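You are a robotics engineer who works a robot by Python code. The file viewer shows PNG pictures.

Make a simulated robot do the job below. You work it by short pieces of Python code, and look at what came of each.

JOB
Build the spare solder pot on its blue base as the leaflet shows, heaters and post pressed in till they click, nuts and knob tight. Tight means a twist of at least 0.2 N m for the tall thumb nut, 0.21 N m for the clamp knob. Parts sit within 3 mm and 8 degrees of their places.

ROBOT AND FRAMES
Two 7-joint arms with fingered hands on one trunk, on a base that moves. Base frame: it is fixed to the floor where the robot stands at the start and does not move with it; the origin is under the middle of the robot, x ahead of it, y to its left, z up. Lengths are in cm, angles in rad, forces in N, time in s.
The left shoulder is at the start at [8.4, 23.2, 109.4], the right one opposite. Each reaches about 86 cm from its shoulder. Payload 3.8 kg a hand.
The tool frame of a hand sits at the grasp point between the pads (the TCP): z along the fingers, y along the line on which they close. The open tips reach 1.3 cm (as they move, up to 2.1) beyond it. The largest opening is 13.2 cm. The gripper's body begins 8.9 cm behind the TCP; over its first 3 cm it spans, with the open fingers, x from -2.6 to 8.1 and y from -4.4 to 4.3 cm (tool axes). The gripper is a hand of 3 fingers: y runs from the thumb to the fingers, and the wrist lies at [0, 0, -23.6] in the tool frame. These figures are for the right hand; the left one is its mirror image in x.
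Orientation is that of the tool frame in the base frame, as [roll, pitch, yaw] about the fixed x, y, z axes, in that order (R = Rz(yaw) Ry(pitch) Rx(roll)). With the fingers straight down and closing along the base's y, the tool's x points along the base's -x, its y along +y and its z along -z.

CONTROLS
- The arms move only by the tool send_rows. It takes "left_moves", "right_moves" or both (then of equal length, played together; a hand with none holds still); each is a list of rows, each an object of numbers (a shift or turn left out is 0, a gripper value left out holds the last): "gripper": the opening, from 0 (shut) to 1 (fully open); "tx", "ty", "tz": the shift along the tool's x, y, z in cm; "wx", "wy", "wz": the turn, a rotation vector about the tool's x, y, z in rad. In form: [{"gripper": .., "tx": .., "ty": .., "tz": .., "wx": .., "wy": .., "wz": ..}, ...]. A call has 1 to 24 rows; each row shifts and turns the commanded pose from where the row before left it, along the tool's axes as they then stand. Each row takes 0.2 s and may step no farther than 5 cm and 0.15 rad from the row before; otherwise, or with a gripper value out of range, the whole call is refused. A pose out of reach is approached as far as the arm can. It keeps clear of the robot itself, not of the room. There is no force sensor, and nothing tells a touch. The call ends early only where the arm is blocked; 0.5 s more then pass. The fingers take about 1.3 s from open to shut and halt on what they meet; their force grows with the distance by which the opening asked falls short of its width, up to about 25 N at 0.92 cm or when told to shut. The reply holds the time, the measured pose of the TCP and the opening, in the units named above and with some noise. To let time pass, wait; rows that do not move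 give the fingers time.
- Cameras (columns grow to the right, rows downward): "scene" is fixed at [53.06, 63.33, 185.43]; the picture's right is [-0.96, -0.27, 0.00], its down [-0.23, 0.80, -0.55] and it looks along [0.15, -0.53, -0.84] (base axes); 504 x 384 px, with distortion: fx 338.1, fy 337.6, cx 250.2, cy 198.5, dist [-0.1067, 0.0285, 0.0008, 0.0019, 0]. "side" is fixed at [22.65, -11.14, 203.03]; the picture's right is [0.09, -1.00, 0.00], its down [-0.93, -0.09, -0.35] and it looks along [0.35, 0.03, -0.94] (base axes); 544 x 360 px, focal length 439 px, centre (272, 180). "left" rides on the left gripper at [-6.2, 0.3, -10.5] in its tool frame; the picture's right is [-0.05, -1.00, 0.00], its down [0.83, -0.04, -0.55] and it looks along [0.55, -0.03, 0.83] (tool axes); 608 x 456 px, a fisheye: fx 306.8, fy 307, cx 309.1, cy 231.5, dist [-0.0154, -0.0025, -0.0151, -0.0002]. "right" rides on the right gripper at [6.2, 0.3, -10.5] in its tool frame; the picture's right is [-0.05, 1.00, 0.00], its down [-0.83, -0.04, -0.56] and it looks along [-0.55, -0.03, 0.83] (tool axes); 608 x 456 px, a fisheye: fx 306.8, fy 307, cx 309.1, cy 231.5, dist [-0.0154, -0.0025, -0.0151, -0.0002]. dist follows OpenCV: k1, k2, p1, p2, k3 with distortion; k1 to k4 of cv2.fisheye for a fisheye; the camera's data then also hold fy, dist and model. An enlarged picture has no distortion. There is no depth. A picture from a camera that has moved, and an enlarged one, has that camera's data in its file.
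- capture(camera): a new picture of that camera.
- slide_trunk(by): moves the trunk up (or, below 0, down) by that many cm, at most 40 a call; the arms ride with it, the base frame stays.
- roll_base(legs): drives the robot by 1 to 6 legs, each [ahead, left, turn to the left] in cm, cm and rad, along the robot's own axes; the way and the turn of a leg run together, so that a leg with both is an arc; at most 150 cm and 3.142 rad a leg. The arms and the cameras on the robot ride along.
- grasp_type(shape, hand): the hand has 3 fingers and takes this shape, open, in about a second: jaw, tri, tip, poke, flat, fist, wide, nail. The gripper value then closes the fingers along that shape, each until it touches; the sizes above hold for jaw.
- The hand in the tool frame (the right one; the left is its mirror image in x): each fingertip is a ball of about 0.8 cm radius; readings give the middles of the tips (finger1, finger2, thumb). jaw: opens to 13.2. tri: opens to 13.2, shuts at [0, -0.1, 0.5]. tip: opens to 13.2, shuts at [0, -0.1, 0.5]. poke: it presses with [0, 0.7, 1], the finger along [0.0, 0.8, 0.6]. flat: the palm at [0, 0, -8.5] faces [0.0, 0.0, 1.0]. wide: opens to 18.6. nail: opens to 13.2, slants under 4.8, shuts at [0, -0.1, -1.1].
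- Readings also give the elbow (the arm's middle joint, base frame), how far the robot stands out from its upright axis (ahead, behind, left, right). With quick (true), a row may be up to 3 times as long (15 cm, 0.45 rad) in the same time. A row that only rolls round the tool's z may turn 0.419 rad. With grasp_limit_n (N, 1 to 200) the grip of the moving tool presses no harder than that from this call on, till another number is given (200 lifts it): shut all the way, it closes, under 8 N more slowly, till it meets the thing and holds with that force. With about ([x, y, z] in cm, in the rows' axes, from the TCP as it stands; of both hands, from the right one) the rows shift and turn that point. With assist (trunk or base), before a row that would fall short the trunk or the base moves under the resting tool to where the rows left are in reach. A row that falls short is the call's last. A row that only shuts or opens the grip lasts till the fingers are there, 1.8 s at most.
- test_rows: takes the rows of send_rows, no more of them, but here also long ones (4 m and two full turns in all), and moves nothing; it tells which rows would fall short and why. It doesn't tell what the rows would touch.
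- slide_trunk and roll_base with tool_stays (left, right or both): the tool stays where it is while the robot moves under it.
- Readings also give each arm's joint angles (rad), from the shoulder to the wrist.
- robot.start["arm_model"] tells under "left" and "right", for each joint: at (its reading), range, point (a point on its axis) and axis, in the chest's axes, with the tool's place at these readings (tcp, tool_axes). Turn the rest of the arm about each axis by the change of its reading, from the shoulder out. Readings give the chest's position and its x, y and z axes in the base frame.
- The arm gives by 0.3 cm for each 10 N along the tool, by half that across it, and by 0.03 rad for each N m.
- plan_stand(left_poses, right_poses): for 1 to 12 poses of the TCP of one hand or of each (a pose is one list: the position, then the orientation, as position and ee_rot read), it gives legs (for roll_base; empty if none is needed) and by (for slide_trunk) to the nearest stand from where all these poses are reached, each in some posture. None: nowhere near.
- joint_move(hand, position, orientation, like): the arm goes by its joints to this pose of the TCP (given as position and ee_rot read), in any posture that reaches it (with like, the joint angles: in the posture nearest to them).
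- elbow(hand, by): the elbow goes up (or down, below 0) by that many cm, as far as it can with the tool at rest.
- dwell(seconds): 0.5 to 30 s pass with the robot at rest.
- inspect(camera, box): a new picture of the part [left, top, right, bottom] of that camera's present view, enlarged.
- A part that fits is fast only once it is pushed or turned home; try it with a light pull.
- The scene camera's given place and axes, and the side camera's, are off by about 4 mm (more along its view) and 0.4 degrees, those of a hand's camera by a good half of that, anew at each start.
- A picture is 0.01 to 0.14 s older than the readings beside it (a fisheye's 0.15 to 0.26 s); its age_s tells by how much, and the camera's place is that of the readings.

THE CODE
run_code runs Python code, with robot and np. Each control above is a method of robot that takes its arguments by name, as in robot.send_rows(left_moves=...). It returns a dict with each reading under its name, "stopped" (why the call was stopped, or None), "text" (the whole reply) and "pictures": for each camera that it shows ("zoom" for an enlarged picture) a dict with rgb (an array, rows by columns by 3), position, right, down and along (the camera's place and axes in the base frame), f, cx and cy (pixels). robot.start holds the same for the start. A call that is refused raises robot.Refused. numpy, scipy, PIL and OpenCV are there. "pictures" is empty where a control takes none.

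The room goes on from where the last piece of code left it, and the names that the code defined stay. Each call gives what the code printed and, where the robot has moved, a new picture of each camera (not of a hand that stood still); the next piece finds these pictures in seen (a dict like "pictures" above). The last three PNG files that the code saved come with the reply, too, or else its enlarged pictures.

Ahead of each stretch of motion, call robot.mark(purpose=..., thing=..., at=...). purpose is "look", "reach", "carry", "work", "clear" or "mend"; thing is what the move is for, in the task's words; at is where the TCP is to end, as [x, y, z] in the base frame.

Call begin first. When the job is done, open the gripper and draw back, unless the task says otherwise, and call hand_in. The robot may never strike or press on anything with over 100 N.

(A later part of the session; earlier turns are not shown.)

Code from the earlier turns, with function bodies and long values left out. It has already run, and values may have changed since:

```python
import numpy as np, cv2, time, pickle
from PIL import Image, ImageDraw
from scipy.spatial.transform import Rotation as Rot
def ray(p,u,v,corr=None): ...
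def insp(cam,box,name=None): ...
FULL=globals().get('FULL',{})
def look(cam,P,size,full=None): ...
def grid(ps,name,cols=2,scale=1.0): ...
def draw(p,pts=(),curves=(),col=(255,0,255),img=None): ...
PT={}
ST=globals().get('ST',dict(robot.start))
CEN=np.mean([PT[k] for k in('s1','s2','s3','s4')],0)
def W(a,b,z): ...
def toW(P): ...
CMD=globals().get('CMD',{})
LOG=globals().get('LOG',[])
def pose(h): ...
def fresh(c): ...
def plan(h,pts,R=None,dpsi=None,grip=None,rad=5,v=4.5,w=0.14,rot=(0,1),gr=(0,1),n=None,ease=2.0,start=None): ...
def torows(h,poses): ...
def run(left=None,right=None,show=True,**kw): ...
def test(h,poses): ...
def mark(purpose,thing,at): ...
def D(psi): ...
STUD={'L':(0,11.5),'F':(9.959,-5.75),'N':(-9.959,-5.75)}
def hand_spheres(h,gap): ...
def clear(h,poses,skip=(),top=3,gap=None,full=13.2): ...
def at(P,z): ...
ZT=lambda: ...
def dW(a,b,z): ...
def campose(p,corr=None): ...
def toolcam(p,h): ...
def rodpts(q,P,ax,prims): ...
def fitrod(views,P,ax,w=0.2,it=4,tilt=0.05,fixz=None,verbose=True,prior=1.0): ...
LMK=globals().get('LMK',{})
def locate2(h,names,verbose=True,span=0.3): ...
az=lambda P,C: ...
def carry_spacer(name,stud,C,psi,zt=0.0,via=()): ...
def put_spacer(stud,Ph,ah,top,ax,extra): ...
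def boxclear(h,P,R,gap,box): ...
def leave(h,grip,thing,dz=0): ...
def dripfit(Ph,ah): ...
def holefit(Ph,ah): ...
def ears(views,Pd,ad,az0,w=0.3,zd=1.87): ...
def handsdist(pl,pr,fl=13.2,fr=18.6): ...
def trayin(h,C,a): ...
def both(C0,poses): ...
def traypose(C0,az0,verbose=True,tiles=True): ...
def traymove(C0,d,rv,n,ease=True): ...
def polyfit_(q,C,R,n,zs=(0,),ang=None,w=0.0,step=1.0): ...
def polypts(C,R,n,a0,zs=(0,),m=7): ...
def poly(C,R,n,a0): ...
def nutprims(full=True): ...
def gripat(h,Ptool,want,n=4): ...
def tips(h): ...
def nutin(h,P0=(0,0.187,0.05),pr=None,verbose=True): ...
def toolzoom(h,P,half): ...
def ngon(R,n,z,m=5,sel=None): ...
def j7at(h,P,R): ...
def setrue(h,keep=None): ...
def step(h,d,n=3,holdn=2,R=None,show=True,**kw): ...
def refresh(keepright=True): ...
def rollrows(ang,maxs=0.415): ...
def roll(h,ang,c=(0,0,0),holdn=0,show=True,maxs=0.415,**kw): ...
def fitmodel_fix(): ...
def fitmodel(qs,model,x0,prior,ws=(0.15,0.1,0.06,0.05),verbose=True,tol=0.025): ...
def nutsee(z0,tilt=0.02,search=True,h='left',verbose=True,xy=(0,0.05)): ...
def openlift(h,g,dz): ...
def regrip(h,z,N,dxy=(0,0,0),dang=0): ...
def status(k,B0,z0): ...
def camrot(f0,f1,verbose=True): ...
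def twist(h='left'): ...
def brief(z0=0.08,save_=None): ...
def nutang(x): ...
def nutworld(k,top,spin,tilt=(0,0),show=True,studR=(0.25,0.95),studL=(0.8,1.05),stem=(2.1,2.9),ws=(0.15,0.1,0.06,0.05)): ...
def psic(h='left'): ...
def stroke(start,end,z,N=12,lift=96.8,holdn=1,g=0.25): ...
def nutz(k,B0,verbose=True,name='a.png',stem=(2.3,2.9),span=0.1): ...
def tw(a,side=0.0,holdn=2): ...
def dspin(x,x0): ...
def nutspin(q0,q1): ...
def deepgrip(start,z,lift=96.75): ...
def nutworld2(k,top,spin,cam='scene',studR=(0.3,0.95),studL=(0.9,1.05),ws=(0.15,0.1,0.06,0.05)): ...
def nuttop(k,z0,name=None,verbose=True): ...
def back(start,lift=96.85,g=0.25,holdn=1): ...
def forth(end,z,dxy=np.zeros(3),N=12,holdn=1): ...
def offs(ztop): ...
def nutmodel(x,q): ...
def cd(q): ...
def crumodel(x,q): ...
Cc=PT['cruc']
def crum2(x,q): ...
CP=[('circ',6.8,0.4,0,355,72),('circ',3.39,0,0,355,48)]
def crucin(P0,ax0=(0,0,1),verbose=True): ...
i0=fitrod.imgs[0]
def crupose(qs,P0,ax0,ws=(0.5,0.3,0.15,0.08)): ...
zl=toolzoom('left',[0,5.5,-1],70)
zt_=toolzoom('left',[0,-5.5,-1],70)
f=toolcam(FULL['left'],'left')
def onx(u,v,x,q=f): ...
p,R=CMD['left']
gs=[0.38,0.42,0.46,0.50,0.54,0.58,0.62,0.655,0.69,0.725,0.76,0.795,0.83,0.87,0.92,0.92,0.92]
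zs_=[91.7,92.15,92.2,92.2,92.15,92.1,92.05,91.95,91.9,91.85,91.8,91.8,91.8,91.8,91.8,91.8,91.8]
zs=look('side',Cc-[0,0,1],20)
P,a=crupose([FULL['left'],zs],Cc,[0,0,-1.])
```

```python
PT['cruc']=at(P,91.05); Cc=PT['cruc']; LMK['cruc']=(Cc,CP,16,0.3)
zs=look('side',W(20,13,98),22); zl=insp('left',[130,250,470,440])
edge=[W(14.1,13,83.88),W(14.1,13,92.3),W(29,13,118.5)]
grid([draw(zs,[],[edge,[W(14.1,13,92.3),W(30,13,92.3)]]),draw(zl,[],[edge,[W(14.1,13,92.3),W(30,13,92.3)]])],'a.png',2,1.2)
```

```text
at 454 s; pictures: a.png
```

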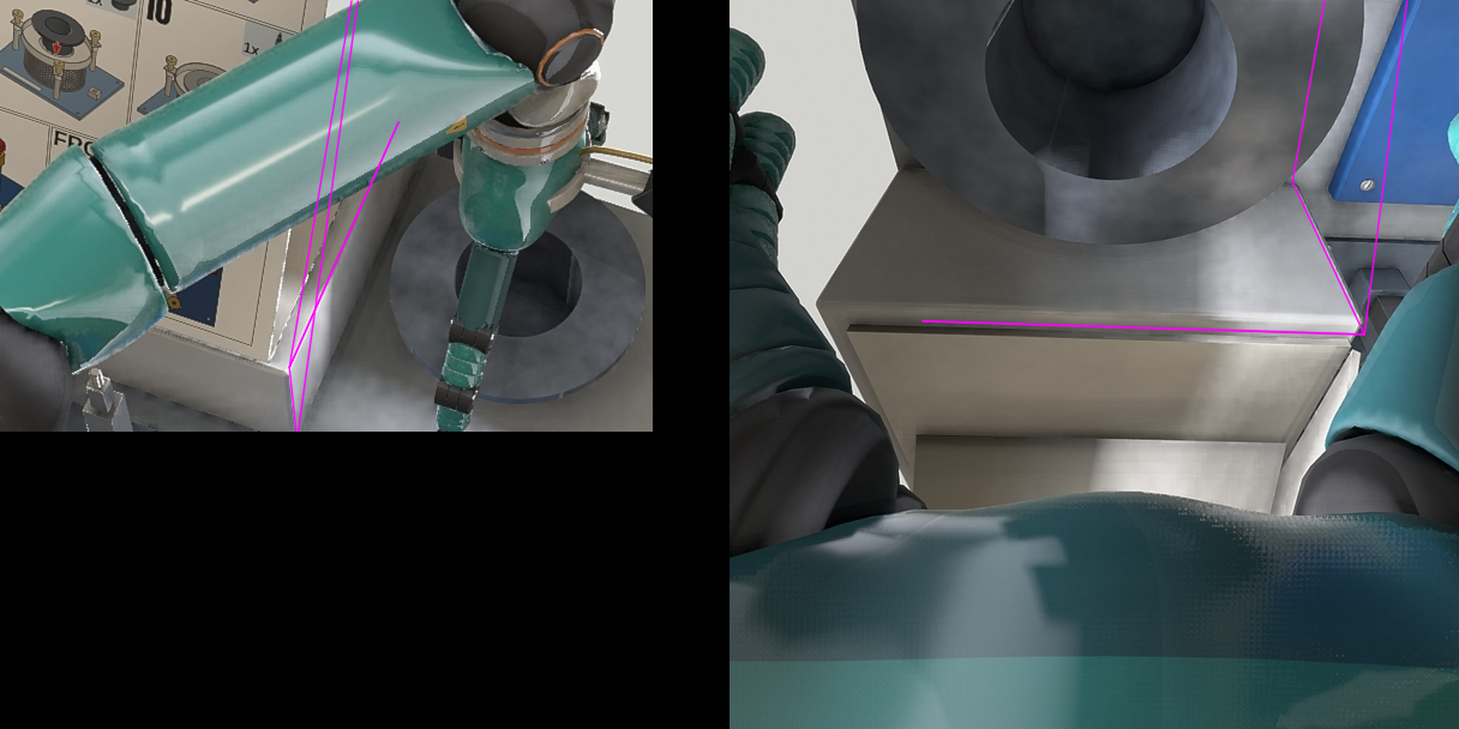

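```python
GAP=6.9; GW=GAP/18.6
def spheres2(h,gap=GAP):
    s=1 if h=='right' else -1; tf=gap/2+0.8; tt=gap/2+0.9; out=[]
    chains=[[(x,tf,0.85,0.85),(x,tf+0.8,-1.55,1.1),(x,5.0,-4.8,1.25),(x,2.8,-9.5,1.4)] for x in(1.2,-1.2)]+[[(0,-tt,0.8,0.92),(0,-tt-0.85,-1.5,1.15),(0,-5.2,-4.7,1.35),(0,-2.9,-9.5,1.5)]]
    for c in chains:
        c=np.array(c)
        for a,b in zip(c,c[1:]):
            for t in np.linspace(0,1,5): out.append(a+(b-a)*t)
    return np.vstack([np.array(out),hand_spheres(h,gap)[45:]])
def dist2(h,p,R,cru=None,gap=GAP):
    S=spheres2(h,gap); P=np.array([toW(p+R@s[:3]) for s in S]); r=S[:,3]; out={}
    def cyl(a,b,rad,z0,z1,sel=slice(None)): return (np.hypot(np.maximum(0,np.hypot(P[:,0]-a,P[:,1]-b)-rad),np.maximum(0,np.maximum(P[:,2]-z1,z0-P[:,2])))-r)[sel].min()
    out['box']=(np.sqrt(np.maximum(0,14.1-P[:,0])**2+np.maximum(0,13-P[:,1])**2+np.maximum(0,P[:,2]-92.3)**2)-r).min()
    out['leaf']=(np.hypot(np.maximum(0,(14.3+0.57*(P[:,2]-92.3)-P[:,0])*0.87),np.maximum(0,13.6-P[:,1]))-r)[P[:,2]>91].min()
    rr=np.hypot(P[:,0],P[:,1]); out['rim']=(np.hypot(np.maximum(0,np.abs(rr-9.125)-0.125),np.maximum(0,np.maximum(P[:,2]-95.05,92.85-P[:,2])))-r).min()
    out['mesh']=cyl(0,0,8,85,92.7); out['nuts']=min(min(cyl(a,b,1.35,95,96.1),cyl(a,b,1.8,92.8,93.2),cyl(a,b,0.9,85,95)) for a,b in STUD.values()); out['post']=cyl(7.5,20.3,1.2,84,99)
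    if cru is not None: c=toW(cru); out['cru(fingers)']=cyl(c[0],c[1],6.8,c[2]-1,c[2],slice(0,30))
    return {k:round(float(v),2) for k,v in out.items()}
TT=np.array([0,-(GAP/2+0.9),0.8])
def thumbpose(h,C,phi,rad,zt,lean=0.14,pitch=0.0,tt=None):
    az=phi if h=='left' else phi+np.pi; u=dW(np.cos(az),np.sin(az),0); R0=D(phi); y=R0[:,1]
    R=Rot.from_rotvec(np.cross([0,0,1],u)*lean).as_matrix()@Rot.from_rotvec(np.cross([0,0,1],y)*pitch).as_matrix()@R0
    return at(C+u*rad,zt)-R@(TT if tt is None else tt),R
for ph in(115,120,125,130):
    phi=np.radians(ph); print('phi',ph)
    for h,pit in(('left',0),('right',0.15)):
        p,R=thumbpose(h,Cc,phi,8.3,90.05,pitch=pit); p2,R2=thumbpose(h,CEN,phi,7.45,94.15,pitch=pit); p3,R3=thumbpose(h,Cc,phi,8.3,93,pitch=pit)
        print(' ',h,dist2(h,p,R,Cc),j7at(h,p3,R3)); print('      pot',dist2(h,p2,R2),j7at(h,p2,R2)[0])
```

```text
phi 115
  left {'box': -0.21, 'leaf': -0.21, 'rim': 3.39, 'mesh': 4.69, 'nuts': 8.31, 'post': 2.64, 'cru(fingers)': 3.51} (array([ 2.66,  0.73, -2.57,  1.59, -2.86, -0.51, -2.83]), 16.061)
      pot {'box': 16.86, 'leaf': 16.57, 'rim': 0.36, 'mesh': 0.53, 'nuts': 2.32, 'post': 13.59} [ 2.04  0.39 -0.84  2.51 -1.35  2.01 -3.  ]
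  right {'box': 15.58, 'leaf': 16.18, 'rim': 8.81, 'mesh': 10.12, 'nuts': 5.08, 'post': 26.63, 'cru(fingers)': 3.47} (array([ 2.  ,  0.75, -1.15,  1.09,  1.64, -1.55, -2.78]), 0.0)
      pot {'box': 21.63, 'leaf': 22.04, 'rim': 0.34, 'mesh': 0.53, 'nuts': 3.08, 'post': 25.05} [ 1.85  1.19 -0.96  2.22  1.75 -1.55 -2.08]
phi 120
  left {'box': 0.07, 'leaf': 0.09, 'rim': 2.7, 'mesh': 4.05, 'nuts': 8.22, 'post': 2.47, 'cru(fingers)': 3.51} (array([ 2.78,  0.73, -2.57,  2.02, -2.58,  0.1 , -3.  ]), 16.807)
      pot {'box': 17.52, 'leaf': 17.15, 'rim': 0.36, 'mesh': 0.53, 'nuts': 2.88, 'post': 14.22} [ 2.01  0.42 -0.83  2.51 -1.38  2.01 -3.  ]
  right {'box': 15.2, 'leaf': 15.79, 'rim': 9.91, 'mesh': 11.19, 'nuts': 6.13, 'post': 27.33, 'cru(fingers)': 3.47} (array([ 2.02,  0.72, -1.16,  1.  ,  1.65, -1.57, -2.92]), 0.0)
      pot {'box': 21.06, 'leaf': 21.54, 'rim': 0.34, 'mesh': 0.53, 'nuts': 3.21, 'post': 24.63} [ 1.85  1.19 -0.96  2.18  1.76 -1.55 -2.2 ]
phi 125
  left {'box': 0.42, 'leaf': 0.45, 'rim': 1.85, 'mesh': 3.18, 'nuts': 7.6, 'post': 2.78, 'cru(fingers)': 3.51} (array([ 2.84,  0.67, -2.57,  2.09, -2.4 ,  0.2 , -3.  ]), 16.121)
      pot {'box': 18.18, 'leaf': 17.73, 'rim': 0.36, 'mesh': 0.53, 'nuts': 3.46, 'post': 14.89} [ 1.97  0.45 -0.83  2.51 -1.41  2.01 -3.  ]
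  right {'box': 14.75, 'leaf': 15.35, 'rim': 11.02, 'mesh': 12.27, 'nuts': 7.22, 'post': 27.99, 'cru(fingers)': 3.47} (array([ 1.98,  0.68, -1.06,  0.97,  1.57, -1.61, -3.  ]), 0.8)
      pot {'box': 20.47, 'leaf': 21.01, 'rim': 0.34, 'mesh': 0.53, 'nuts': 2.62, 'post': 24.17} [ 1.84  1.18 -0.97  2.14  1.77 -1.55 -2.32]
phi 130
  left {'box': 0.81, 'leaf': 0.87, 'rim': 1.05, 'mesh': 2.42, 'nuts': 6.57, 'post': 3.5, 'cru(fingers)': 3.51} (array([ 2.87,  0.64, -2.57,  2.11, -2.28,  0.23, -3.  ]), 15.406)
      pot {'box': 18.84, 'leaf': 18.3, 'rim': 0.36, 'mesh': 0.53, 'nuts': 2.57, 'post': 15.58} [ 1.95  0.47 -0.83  2.49 -1.44  2.01 -3.  ]
  right {'box': 14.26, 'leaf': 14.86, 'rim': 12.1, 'mesh': 13.33, 'nuts': 8.31, 'post': 28.61, 'cru(fingers)': 3.47} (array([ 1.97,  0.71, -1.07,  1.04,  1.57, -1.59, -3.  ]), 2.89)
      pot {'box': 19.86, 'leaf': 20.46, 'rim': 0.34, 'mesh': 0.53, 'nuts': 2.1, 'post': 23.68} [ 1.85  1.17 -0.98  2.1   1.78 -1.56 -2.44]
at 454 s; pictures: none, as the robot has not moved
```

```python
PHI=np.radians(128); LEAN=0.12; PIT={'left':0.0,'right':0.15}
OFF={'left':dW(-0.12,-0.26,-0.17),'right':dW(-0.05,0.12,-0.04)}   # true - commanded
def tp(h,C,rad,zt): 
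    p,R=thumbpose(h,C,PHI,rad,zt,LEAN,PIT[h]); return p-OFF[h],R
pL,RL=tp('left',Cc,8.3,93.0); pR,RR=tp('right',Cc,8.3,93.0)
print(toW(pL).round(2),toW(pR).round(2))
p0=CMD['left'][0]
pl=plan('left',[at(p0,96.5),W(10,-1,101.5),at(pL,101),pL],R=RL,dpsi=PHI+np.pi/2,grip=GW,rad=[3,6,4],rot=(0.16,0.86),gr=(0.04,0.3),n=22)
pr=plan('right',[W(20,-20,100),at(pR,98.5),pR],R=RR,grip=GW,rad=[8,4],gr=(0,0.5),n=22)
print(max(np.linalg.norm(Rot.from_matrix(a[1].T@b[1]).as_rotvec()) for a,b in zip(pl,pl[1:])))
for h,ps in(('left',pl),('right',pr)):
    D_=[dist2(h,p+OFF[h],R,Cc,gap=min(g*18.6,13)) for p,R,g in ps[2:]]; print(h,{k:(min(d[k] for d in D_),int(np.argmin([d[k] for d in D_]))+2) for k in D_[0]})
print(clear('left',pl[:8],full=18.6),handsdist(pl,pr,18.6,18.6))
dn=lambda h,last:plan(h,[last[0]-[0,0,3]],n=2,start=last)
test('left',pl+dn('left',pl[-1])); test('right',pr+dn('right',pr[-1]))
```

```text
[15.27  8.08 93.96] [25.43 -5.51 93.18]
0.2719069986194724
left {'box': (1.73, 21), 'leaf': (0.78, 19), 'rim': (1.49, 21), 'mesh': (3.43, 21), 'nuts': (3.8, 9), 'post': (5.13, 21), 'cru(fingers)': (1.99, 2)}
right {'box': (14.7, 21), 'leaf': (15.03, 21), 'rim': (11.57, 19), 'mesh': (12.96, 21), 'nuts': (7.95, 21), 'post': (28.28, 19), 'cru(fingers)': (3.4, 21)}
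[('cruc', (1.74, 0)), ('leaflet', (4.14, 5)), ('drip', (4.26, 0))] 11.9
left 24 rows: every row is in reach
left fingertips at the last pose, as now bent (base frame): [[71.1, -6.5, 91.5], [72.0, -8.7, 91.8], [88.7, -0.4, 91.9]]
right 24 rows: right hand would fall short: row 18, 19, 20, 21 (row 18: joint 7 at its end (1 is at the shoulder); short by 1.2 cm and 0.017 rad; another posture of the arm reaches the last pose; with assist the robot looks for a place from which the rows are in reach)
right fingertips at the last pose, as now bent (base frame): [[77.2, -24.7, 89.8], [76.4, -22.5, 90.0], [95.6, -16.3, 93.3]]
at 454 s; pictures: scene, side
```

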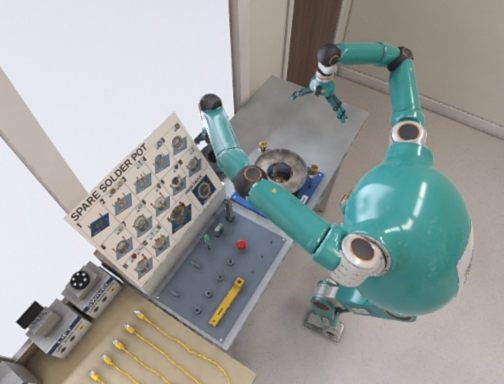

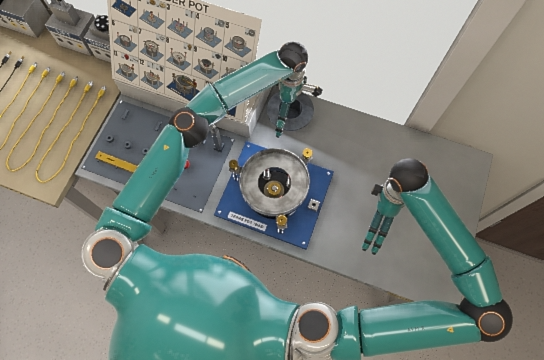

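```python
YAW={'left':0.0,'right':0.0}; GAPS={'left':6.9,'right':6.9}
def thumbpose(h,C,phi,rad,zt,tt=None):
    az=phi if h=='left' else phi+np.pi; u=dW(np.cos(az),np.sin(az),0); R0=D(phi+YAW[h]); y=D(phi)[:,1]
    R=Rot.from_rotvec(np.cross([0,0,1],u)*LEAN).as_matrix()@Rot.from_rotvec(np.cross([0,0,1],y)*PIT[h]).as_matrix()@R0
    tt=np.array([0,-(GAPS[h]/2+0.9),0.82]) if tt is None else tt
    return at(C+u*rad,zt)-R@tt,R
def tp(h,C,rad,zt,phi=None): 
    p,R=thumbpose(h,C,PHI if phi is None else phi,rad,zt); return p-OFF[h],R
def carrykeys(): return [(Cc,90.05,128),(Cc+dW(0,-0.5,0),96.5,126),(W(16,1,0),102.6,120),(CEN,102.6,118),(CEN,94.15,118)]
for yaw,pit,gap in((0,0.05,6.9),(0,0,6.9),(-0.1,0.1,7.8),(-0.17,0.1,8.4),(-0.17,0.15,8.4)):
    YAW['right']=yaw; PIT['right']=pit; GAPS['right']=gap; g=gap/18.6
    pR,RR=tp('right',Cc,8.3,93.0)
    pr=plan('right',[W(18,-20,99),at(pR,96),pR],R=RR,grip=g,rad=[8,3],gr=(0,0.5),n=10)
    pr+=[(*tp('right',Cc,8.3,90.05),g)]+[(*tp('right',C,6.7,z,np.radians(ph)),g) for C,z,ph in carrykeys()]
    print(yaw,pit,gap,robot.test_rows(right_moves=torows('right',pr))['text'].split('\n')[0][:200])
    print('    ',j7at('right',*pr[10][:2]),j7at('right',*pr[12][:2]),dist2('right',*thumbpose('right',CEN,np.radians(118),7.45,94.15),gap=gap))
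```

```text
0 0.05 6.9 right hand would fall short: row 8, 9, 10, 11, 12, 13 (row 8: joint 7 at its end (1 is at the shoulder); short by 2.5 cm and 0.052 rad; another posture of the arm reaches the last pose; with assist th
     (array([ 1.98,  0.65, -1.13,  0.96,  1.57, -1.63, -3.  ]), 3.059) (array([ 2.07,  0.63, -1.05,  0.88,  1.57, -1.76, -3.  ]), 1.922) {'box': 21.07, 'leaf': 21.65, 'rim': 0.39, 'mesh': 0.55, 'nuts': 3.25, 'post': 24.63}
0 0 6.9 right hand would fall short: row 8, 9, 10, 11, 12, 13 (row 8: joint 7 at its end (1 is at the shoulder); short by 3.4 cm and 0.07 rad; another posture of the arm reaches the last pose; with assist the
     (array([ 2.  ,  0.63, -1.13,  0.93,  1.57, -1.67, -3.  ]), 3.715) (array([ 2.09,  0.6 , -1.06,  0.85,  1.57, -1.79, -3.  ]), 2.641) {'box': 20.96, 'leaf': 21.55, 'rim': 0.39, 'mesh': 0.55, 'nuts': 3.14, 'post': 24.56}
-0.1 0.1 7.8 right hand would fall short: row 9, 10, 11 (row 9: joint 7 at its end (1 is at the shoulder); short by 0.6 cm and 0.017 rad; another posture of the arm reaches the last pose; with assist the robot loo
     (array([ 1.98,  0.63, -1.11,  0.88,  1.57, -1.62, -3.  ]), 0.568) (array([ 2.11,  0.64, -1.17,  0.85,  1.68, -1.68, -2.96]), 0.0) {'box': 21.22, 'leaf': 21.75, 'rim': 0.35, 'mesh': 0.55, 'nuts': 2.62, 'post': 24.77}
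-0.17 0.1 8.4 every row is in reach
     (array([ 2.01,  0.63, -1.19,  0.86,  1.65, -1.59, -2.95]), 0.0) (array([ 2.11,  0.65, -1.17,  0.88,  1.69, -1.68, -2.87]), 0.0) {'box': 21.26, 'leaf': 21.75, 'rim': 0.32, 'mesh': 0.55, 'nuts': 1.8, 'post': 24.82}
-0.17 0.15 8.4 every row is in reach
     (array([ 1.98,  0.68, -1.17,  0.96,  1.64, -1.54, -2.91]), 0.0) (array([ 2.08,  0.7 , -1.15,  0.99,  1.68, -1.63, -2.82]), 0.0) {'box': 21.35, 'leaf': 21.75, 'rim': 0.33, 'mesh': 0.55, 'nuts': 1.65, 'post': 24.89}
at 454 s; pictures: scene, side
```

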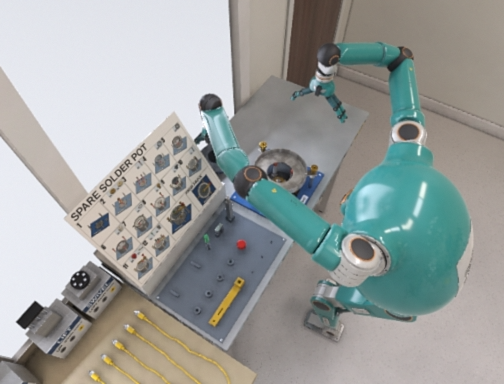

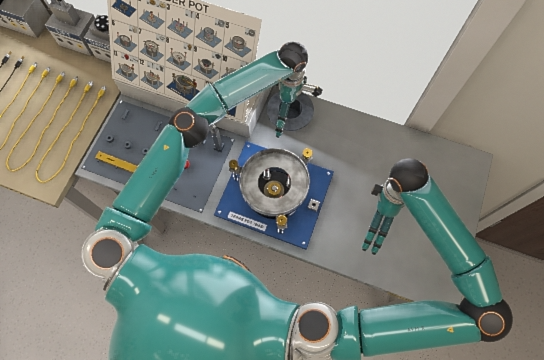

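```python
YAW.update(left=-0.04,right=-0.17); PIT['right']=0.15; GAPS.update(left=7.0,right=8.4); G={h:GAPS[h]/18.6 for h in GAPS}
pL,RL=tp('left',Cc,8.25,92.6); pR,RR=tp('right',Cc,8.35,92.6)
p0=CMD['left'][0]
pl=plan('left',[at(p0,96.5),W(10,-1,101.5),at(pL,101),pL],R=RL,dpsi=PHI+YAW['left']+np.pi/2,grip=G['left'],rad=[3,6,4],rot=(0.16,0.84),gr=(0.05,0.3),n=22)
pr=plan('right',[W(18,-20,99),at(pR,96),pR],R=RR,grip=G['right'],rad=[8,3],gr=(0,0.5),n=22)
for h,ps in(('left',pl),('right',pr)):
    D_=[dist2(h,p+OFF[h],R,Cc,gap=min(g*18.6,13)) for p,R,g in ps[2:]]; print(h,{k:(min(d[k] for d in D_),int(np.argmin([d[k] for d in D_]))+2) for k in D_[0]})
print(handsdist(pl,pr,18.6,18.6))
mark('reach','crucible',pL-[0,0,2.5])
run(left=pl+[pl[-1]]*2,right=pr+[pr[-1]]*2,quick=True)
def thumbs(names=('cruc',),show=True):
    out={}; ims=[]
    for h in('left','right'):
        fresh(h); pt,Rt=locate2(h,list(names)); ims+=locate2.tiles; T=pt+Rt@np.array(ST[h+'_fingertips'][2]); out[h]=T
        az=PHI if h=='left' else PHI+np.pi; u=dW(np.cos(az),np.sin(az),0); t=dW(np.cos(PHI+np.pi/2),np.sin(PHI+np.pi/2),0)
        print('  ',h,'thumb radial %.2f tangential %.2f z %.2f'%((T-Cc)@u,(T-Cc)@t,T[2]),ST[h+'_fingertips'])
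    thumbs.ims=ims; return out
TH_=thumbs(); grid(thumbs.ims,'a.png',2)
```

```text
left {'box': (1.61, 21), 'leaf': (0.88, 19), 'rim': (1.4, 20), 'mesh': (3.18, 21), 'nuts': (3.78, 9), 'post': (4.71, 21), 'cru(fingers)': (2.03, 2)}
right {'box': (14.76, 21), 'leaf': (15.19, 21), 'rim': (9.45, 19), 'mesh': (10.83, 21), 'nuts': (5.86, 21), 'post': (27.01, 20), 'cru(fingers)': (3.37, 21)}
11.4
left W[14.89  7.84 93.63] psi 2.198 tilt [ 0.0456 -0.1118] gap 6.91 | meas-cmd W[-0.26 -0.31  0.07] rot [-0.0015  0.0008  0.004 ] | q [ 2.21  0.88 -1.51  1.5  -1.3   1.4   1.7 ] t 458.5
right W[24.29 -5.26 92.86] psi 2.045 tilt [0.0871 0.1688] gap 8.30 | meas-cmd W[-0.1   0.02  0.06] rot [ 0.0022  0.0056 -0.0006] | q [ 1.97  0.66 -1.06  0.93  1.57 -1.62 -2.92] t 458.5
locate left  cruc 99/120 shift [-0.05  -0.145 -0.097  0.     0.     0.   ] true-cmd [-0.245 -0.228 -0.076]
   left thumb radial 8.45 tangential 0.10 z 93.08 [[-1.22, 4.29, 0.54], [1.12, 4.31, 0.46], [-0.03, -4.38, 0.42]]
locate right  cruc 101/120 shift [-0.007 -0.03  -0.069 -0.001  0.    -0.   ] true-cmd [-0.108  0.086 -0.093]
   right thumb radial 8.32 tangential 0.13 z 92.92 [[1.24, 5.07, 0.53], [-1.24, 4.97, 0.52], [-0.06, -5.08, 0.43]]
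at 459 s; pictures: scene, right, left, side, a.png
```

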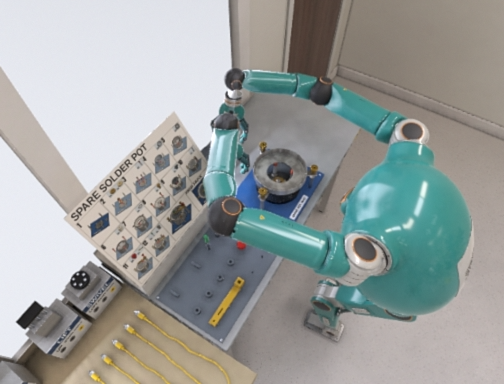

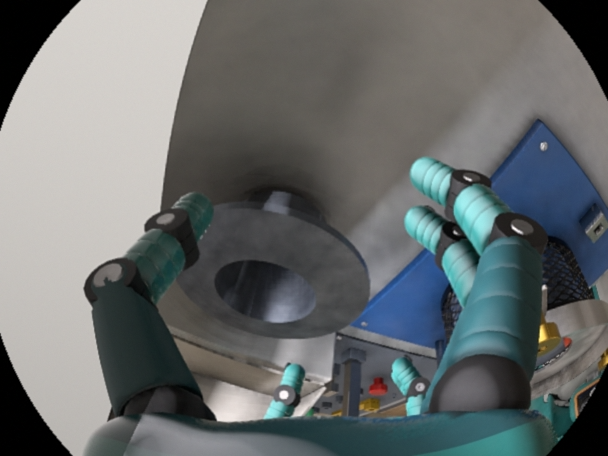

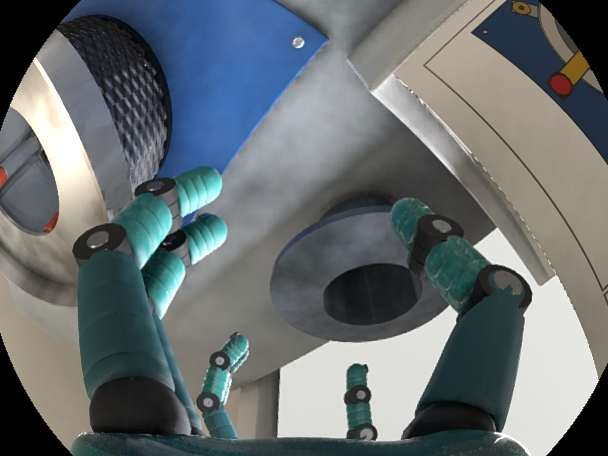

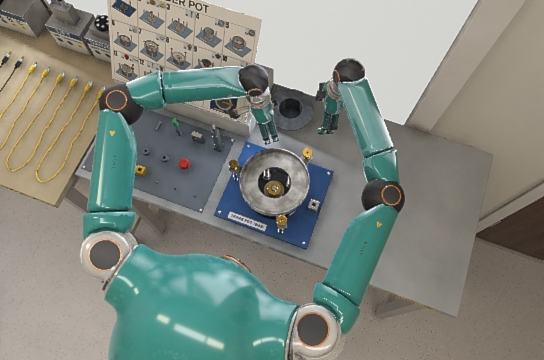

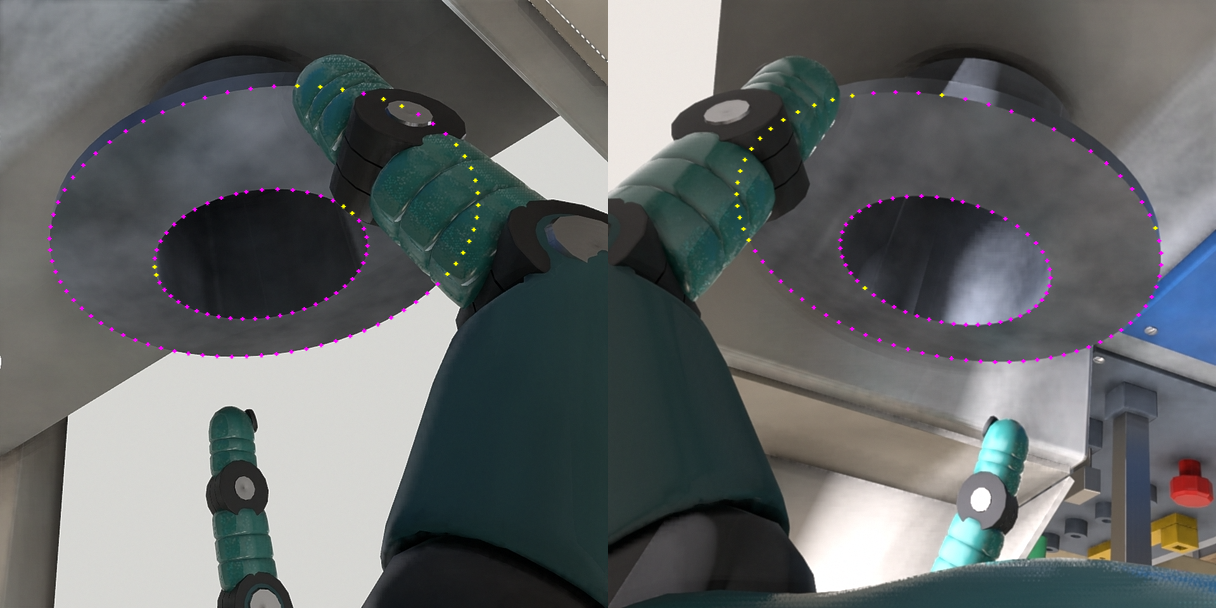

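```python
def UV(h,phi=None):
    phi=PHI if phi is None else phi; az=phi if h=='left' else phi+np.pi
    return dW(np.cos(az),np.sin(az),0),dW(np.cos(phi+np.pi/2),np.sin(phi+np.pi/2),0)
pls={}
for h,tt in(('left',0.0),('right',0.13)):
    u,t=UV(h); goal=at(Cc+u*8.05+t*tt,90.0); pls[h]=plan(h,[CMD[h][0]+goal-TH_[h]],n=4); pls[h]+=[pls[h][-1]]*2
run(**pls)
TH_=thumbs()
zl=look('left',TH_['right'],5); zr=look('right',TH_['left'],5)
def ball(q,P,r):
    o=campose(q)[0]; v=(P-o)/np.linalg.norm(P-o); a=np.cross(v,[0,0,1]); a/=np.linalg.norm(a); b=np.cross(v,a); t=np.linspace(0,2*np.pi,40)[:,None]; return P+r*(a*np.cos(t)+b*np.sin(t))
grid(thumbs.ims+[draw(zl,[],[ball(zl,TH_['right'],0.85)]),draw(zr,[],[ball(zr,TH_['left'],0.85)])],'a.png',2,0.9)
```

```text
left W[15.24  7.67 90.55] psi 2.198 tilt [ 0.0456 -0.1118] gap 6.91 | meas-cmd W[-0.24 -0.23  0.07] rot [-0.0015  0.0008  0.004 ] | q [ 2.16  0.86 -1.52  1.5  -1.34  1.35  1.71] t 459.8
right W[24.12 -5.08 89.85] psi 2.045 tilt [0.0871 0.1688] gap 8.30 | meas-cmd W[-0.12 -0.02 -0.03] rot [ 0.0022  0.0056 -0.0006] | q [ 1.92  0.66 -1.06  0.97  1.55 -1.58 -2.9 ] t 459.8
locate left  cruc 95/120 shift [ 0.026  0.065 -0.133 -0.     0.    -0.   ] true-cmd [-0.218 -0.28  -0.113]
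   left thumb radial 7.99 tangential 0.01 z 89.96 [[-1.22, 4.29, 0.54], [1.12, 4.31, 0.46], [-0.03, -4.38, 0.42]]
locate right  cruc 100/120 shift [ 0.014  0.126 -0.093 -0.001  0.     0.   ] true-cmd [-0.189  0.061 -0.112]
   right thumb radial 8.02 tangential 0.21 z 89.98 [[1.24, 5.07, 0.53], [-1.24, 4.97, 0.52], [-0.06, -5.08, 0.43]]
at 460 s; pictures: scene, right, left, side, a.png
```

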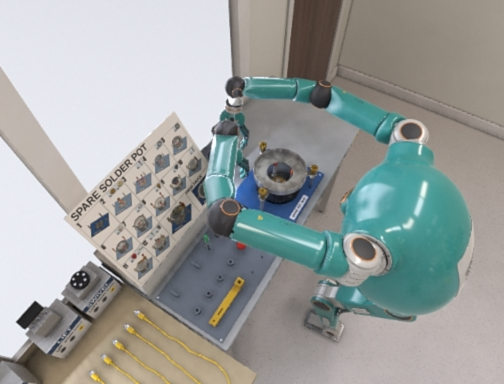

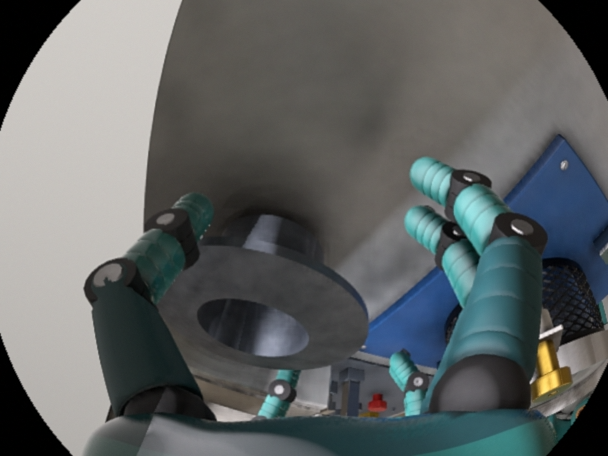

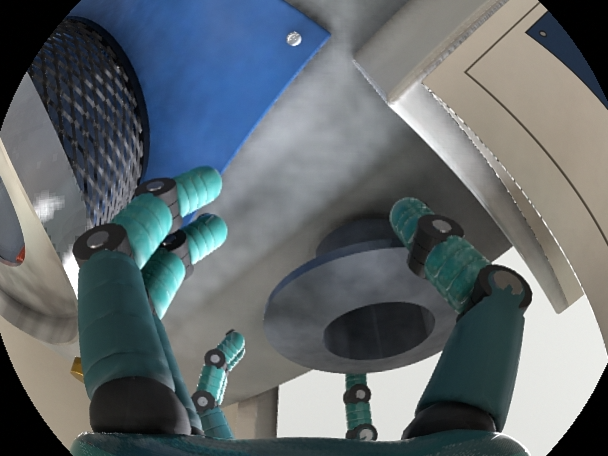

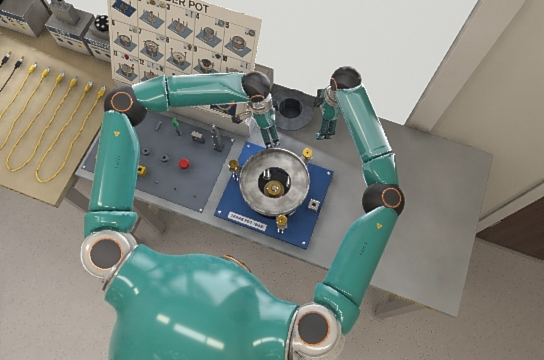

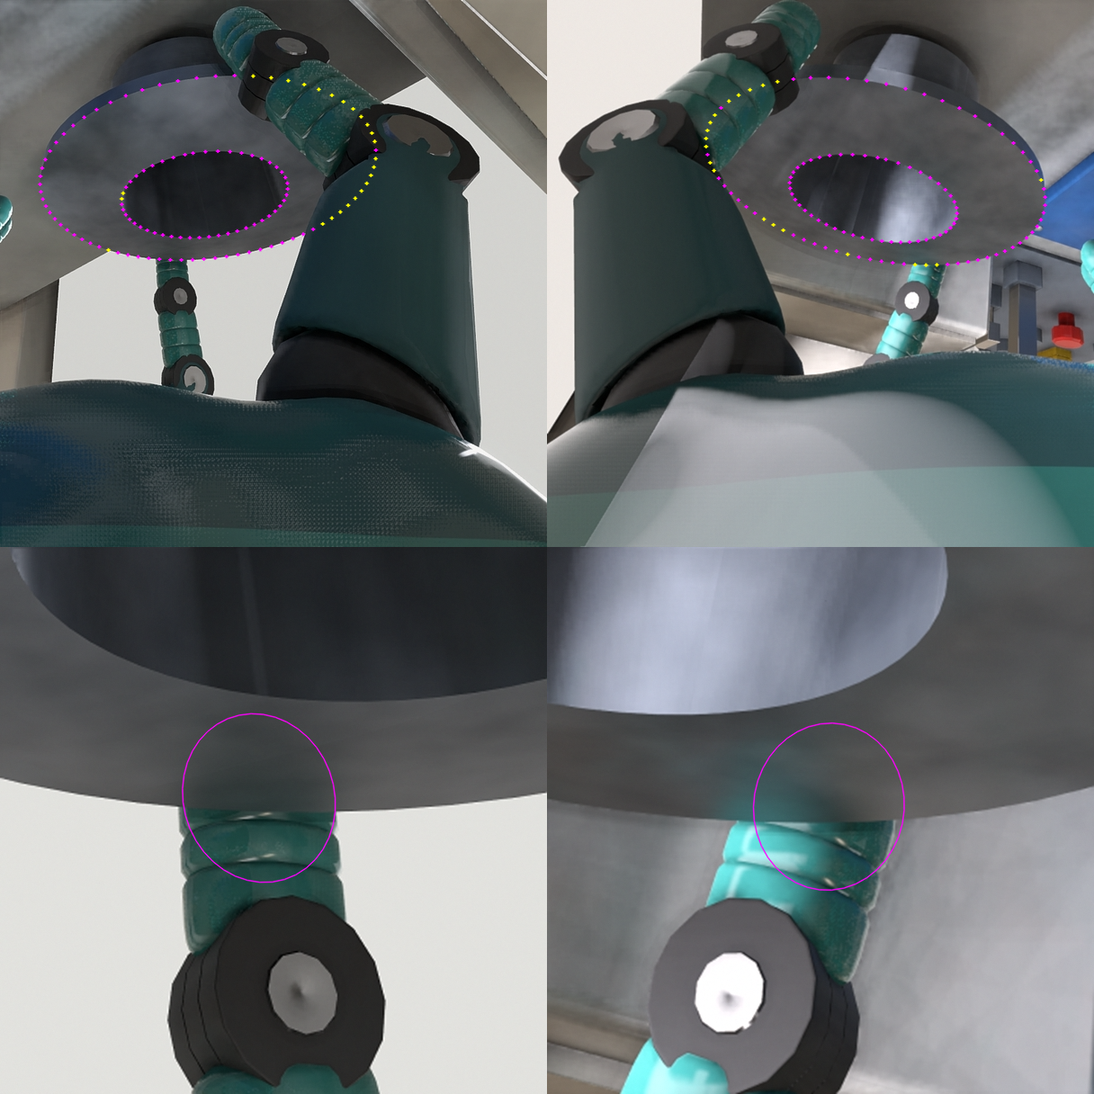

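```python
pls={}
for h,dt in(('left',0.0),('right',-0.06)):
    u,t=UV(h); pls[h]=plan(h,[CMD[h][0]-u*1.2+t*dt],n=5); pls[h]+=[pls[h][-1]]*2
run(**pls)
def crustate(P0,ax0=(0,0,-1.),lm=None,ws=(0.3,0.15,0.1,0.07)):
    """crucible's pose from the fixed cameras; the thumbs' places on it from the hands' own cameras"""
    fresh('side'); fresh('scene'); qs=[look('side',P0,18),look('scene',P0,18)]
    P,a=crupose(qs,P0,ax0,ws=ws); ims=list(fitmodel.imgs); print('crucible W',toW(P).round(2),'axis',(toW(CEN+a)-toW(CEN)).round(3))
    for h in('left','right'):
        fresh(h); f=toolcam(FULL[h],h); p,R=pose(h); Pt=R.T@(P-p); at_=R.T@a
        Pt,at_=fitrod([(f,[('circ',6.8,0.4,0,355,120),('circ',3.39,0,0,355,72)])],Pt,at_,w=0.3,it=5,verbose=False); ims.append(fitrod.imgs[0])
        v=np.array(ST[h+'_fingertips'][2])-Pt; s=v@at_; rv=v-s*at_; t=R.T@UV(h)[1]
        print('  ',h,'thumb radial %.2f tangential %.2f below lip %.2f'%(np.linalg.norm(rv),rv@t,s),'axis W',(toW(CEN+R@at_)-toW(CEN)).round(3),ST[h+'_fingertips'][2],'meas-cmd radial %.2f'%((p-CMD[h][0]-OFF[h])@UV(h)[0]))
    crustate.ims=ims; return P,a
P,a=crustate(Cc); grid(crustate.ims,'a.png',2,0.9)
```

```text
left W[15.69  6.98 90.37] psi 2.217 tilt [ 0.0488 -0.103 ] gap 6.91 | meas-cmd W[-0.52  0.02 -0.11] rot [ 0.0065 -0.0005  0.0225] | q [ 2.17  0.83 -1.53  1.46 -1.34  1.36  1.71] t 461.7
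right W[23.65 -4.48 89.96] psi 2.027 tilt [0.0919 0.1635] gap 8.38 | meas-cmd W[ 0.11 -0.39  0.08] rot [-0.0014  0.0038 -0.0187] | q [ 1.92  0.66 -1.06  1.    1.54 -1.58 -2.85] t 461.7
fit good 135/240 x [ 0.044 -0.1    0.036 -0.001  0.001] sd [0.004 0.002 0.008 0.001 0.001]
crucible W [23.81  3.8  91.09] axis [-0.001  0.001 -1.   ]
   left thumb radial 7.36 tangential 0.13 below lip 1.39 axis W [ 0.04   0.064 -0.997] [-0.07, -4.28, 0.43] meas-cmd radial 0.47
   right thumb radial 7.32 tangential 0.03 below lip 0.68 axis W [-0.069 -0.01  -0.998] [-0.04, -5.21, 0.34] meas-cmd radial 0.50
at 462 s; pictures: scene, right, left, side, a.png
```

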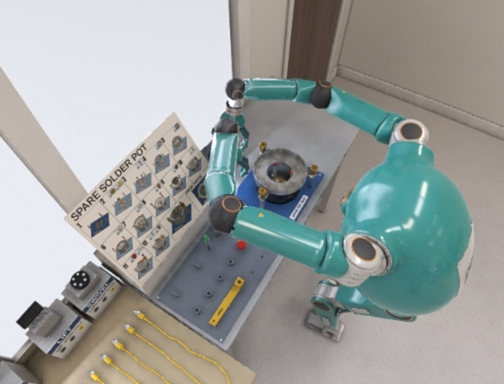

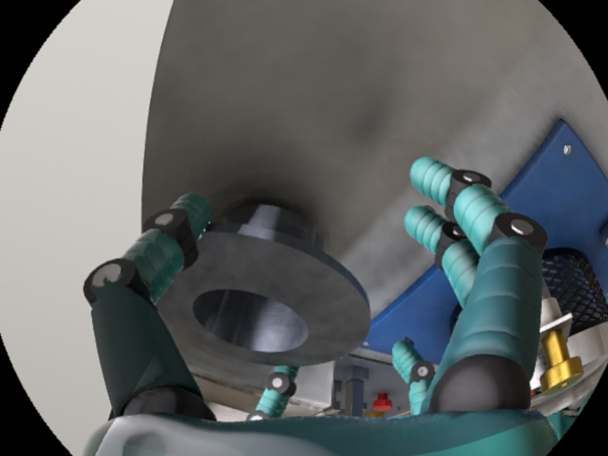

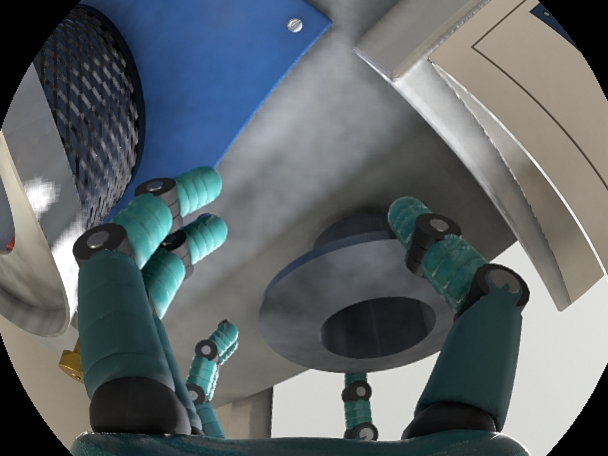

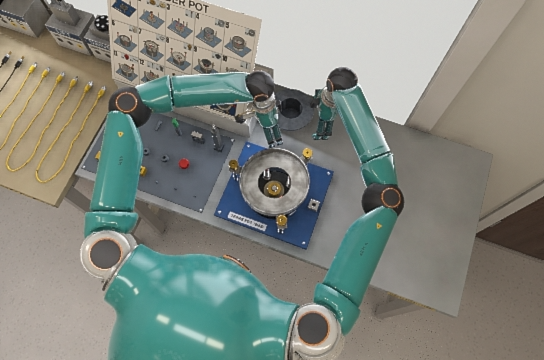

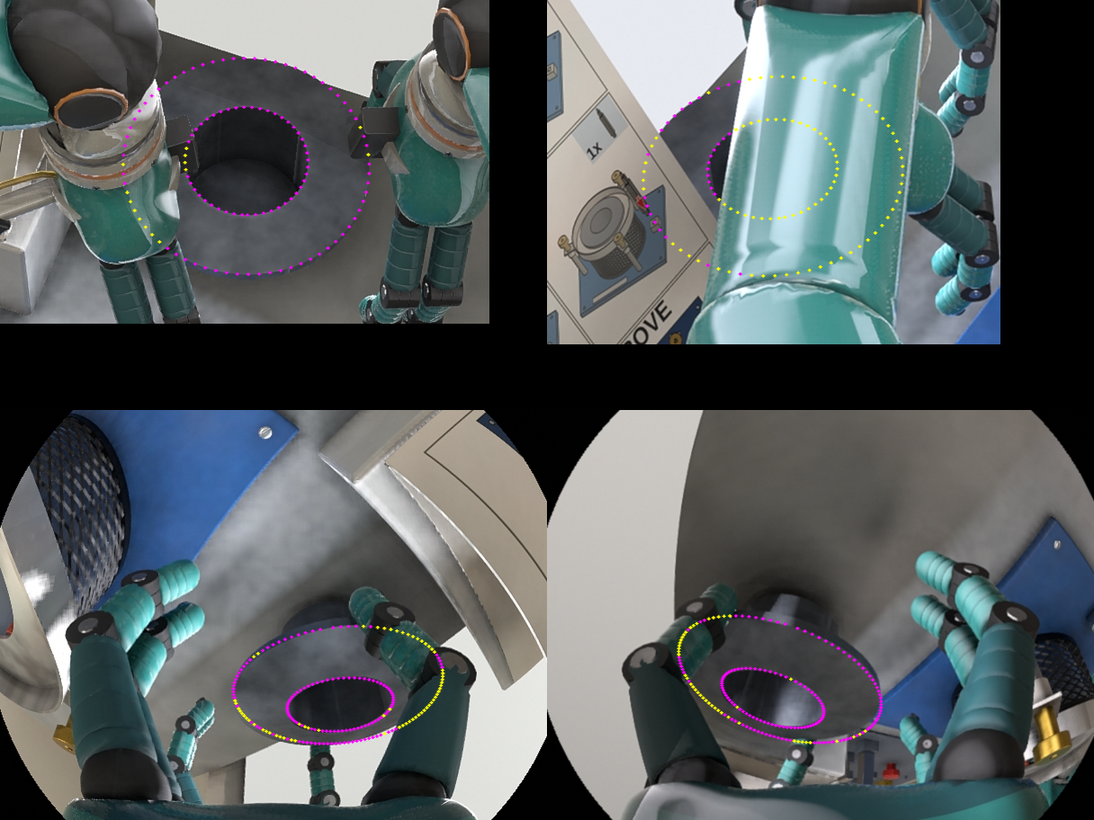

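```python
def crufit(P0,ax0=(0,0,-1.),lmL=(),lmR=(),ws=(0.3,0.15,0.1,0.07),verbose=True):
    """crucible's pose from all cameras; each hand camera may shift a little"""
    for c in('side','scene','left','right'): fresh(c)
    if lmL: locate2('left',list(lmL))
    if lmR: locate2('right',list(lmR))
    P0=np.array(P0,float); ax0=np.array(ax0,float); qs=[look(c,P0-[0,0,0.5],17) for c in('side','scene','left','right')]
    def un(x):
        a=ax0+[x[3],x[4],0]; return P0+x[:3],a/np.linalg.norm(a)
    def model(x,q):
        P,a=un(x); X,N=rodpts(q,P,a,CP+([('circ',6.8,1.0,-50,50,16)] if q['cam'] in('left','right') else []))
        return X-{'left':x[5:8],'right':x[8:11]}.get(q['cam'],0),N
    x=fitmodel(qs,model,[0]*11,[1,1,1,.2,.2]+[0.03 if lmL else .12]*3+[0.03 if lmR else .12]*3,ws=ws,tol=0.06,verbose=False); P,a=un(x); crufit.ims=list(fitmodel.imgs)
    print('crucible W',toW(P).round(2),'axis',(toW(CEN+a)-toW(CEN)).round(3),'foot',toW(P+7.17*a).round(2),'good %.2f'%fitmodel.good,'cam',x[5:].round(2))
    for h,d in(('left',x[5:8]),('right',x[8:11])):
        f=FULL[h]; o,Rc=campose(f); ot,Rt=campose(toolcam(f,h)); Rtool=Rc@Rt.T; ptool=o+d-Rtool@ot
        v=ptool+Rtool@np.array(ST[h+'_fingertips'][2])-P; s=v@a; rv=v-s*a
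        print('  ',h,'thumb radial %.2f tangential %.2f below lip %.2f'%(np.linalg.norm(rv),rv@UV(h)[1],s),'true-cmd',(toW(ptool)-toW(CMD[h][0])).round(2))
    return P,a
P,a=crufit(P)
mark('carry','crucible',CMD['left'][0]+[0,0,1])
pls={h:plan(h,[CMD[h][0]+[0,0,0.9]],n=3) for h in CMD}
for h in pls: pls[h]+=[pls[h][-1]]*3
run(**pls)
P,a=crufit(P+[0,0,0.65]); grid(crufit.ims,'a.png',2,0.9)
```

```text
crucible W [23.78  3.8  91.13] axis [-0. -0. -1.] foot [23.78  3.8  83.96] good 0.70 cam [-0.03 -0.13  0.06 -0.11 -0.01 -0.08]
   left thumb radial 7.46 tangential 0.05 below lip 1.19 true-cmd [-0.47  0.09 -0.12]
   right thumb radial 7.33 tangential 0.07 below lip 0.93 true-cmd [ 0.06 -0.32  0.01]
left W[15.87  6.94 91.07] psi 2.214 tilt [ 0.0377 -0.1031] gap 7.02 | meas-cmd W[-0.34 -0.01 -0.31] rot [0.0066 0.0104 0.0193] | q [ 2.17  0.83 -1.52  1.44 -1.33  1.38  1.7 ] t 463.0
right W[23.64 -4.57 90.62] psi 2.024 tilt [0.0908 0.1568] gap 8.36 | meas-cmd W[ 0.09 -0.49 -0.16] rot [-0.0079  0.0054 -0.0223] | q [ 1.93  0.66 -1.06  1.    1.54 -1.6  -2.84] t 463.0
crucible W [23.72  3.69 91.48] axis [-0.008  0.013 -1.   ] foot [23.66  3.78 84.31] good 0.46 cam [-0.13 -0.13 -0.36 -0.12 -0.06 -0.24]
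   left thumb radial 7.24 tangential -0.12 below lip 1.28 true-cmd [-0.46 -0.04 -0.69]
   right thumb radial 7.45 tangential 0.25 below lip 0.84 true-cmd [-0.05 -0.57 -0.42]
at 463 s; pictures: scene, right, left, side, a.png
```

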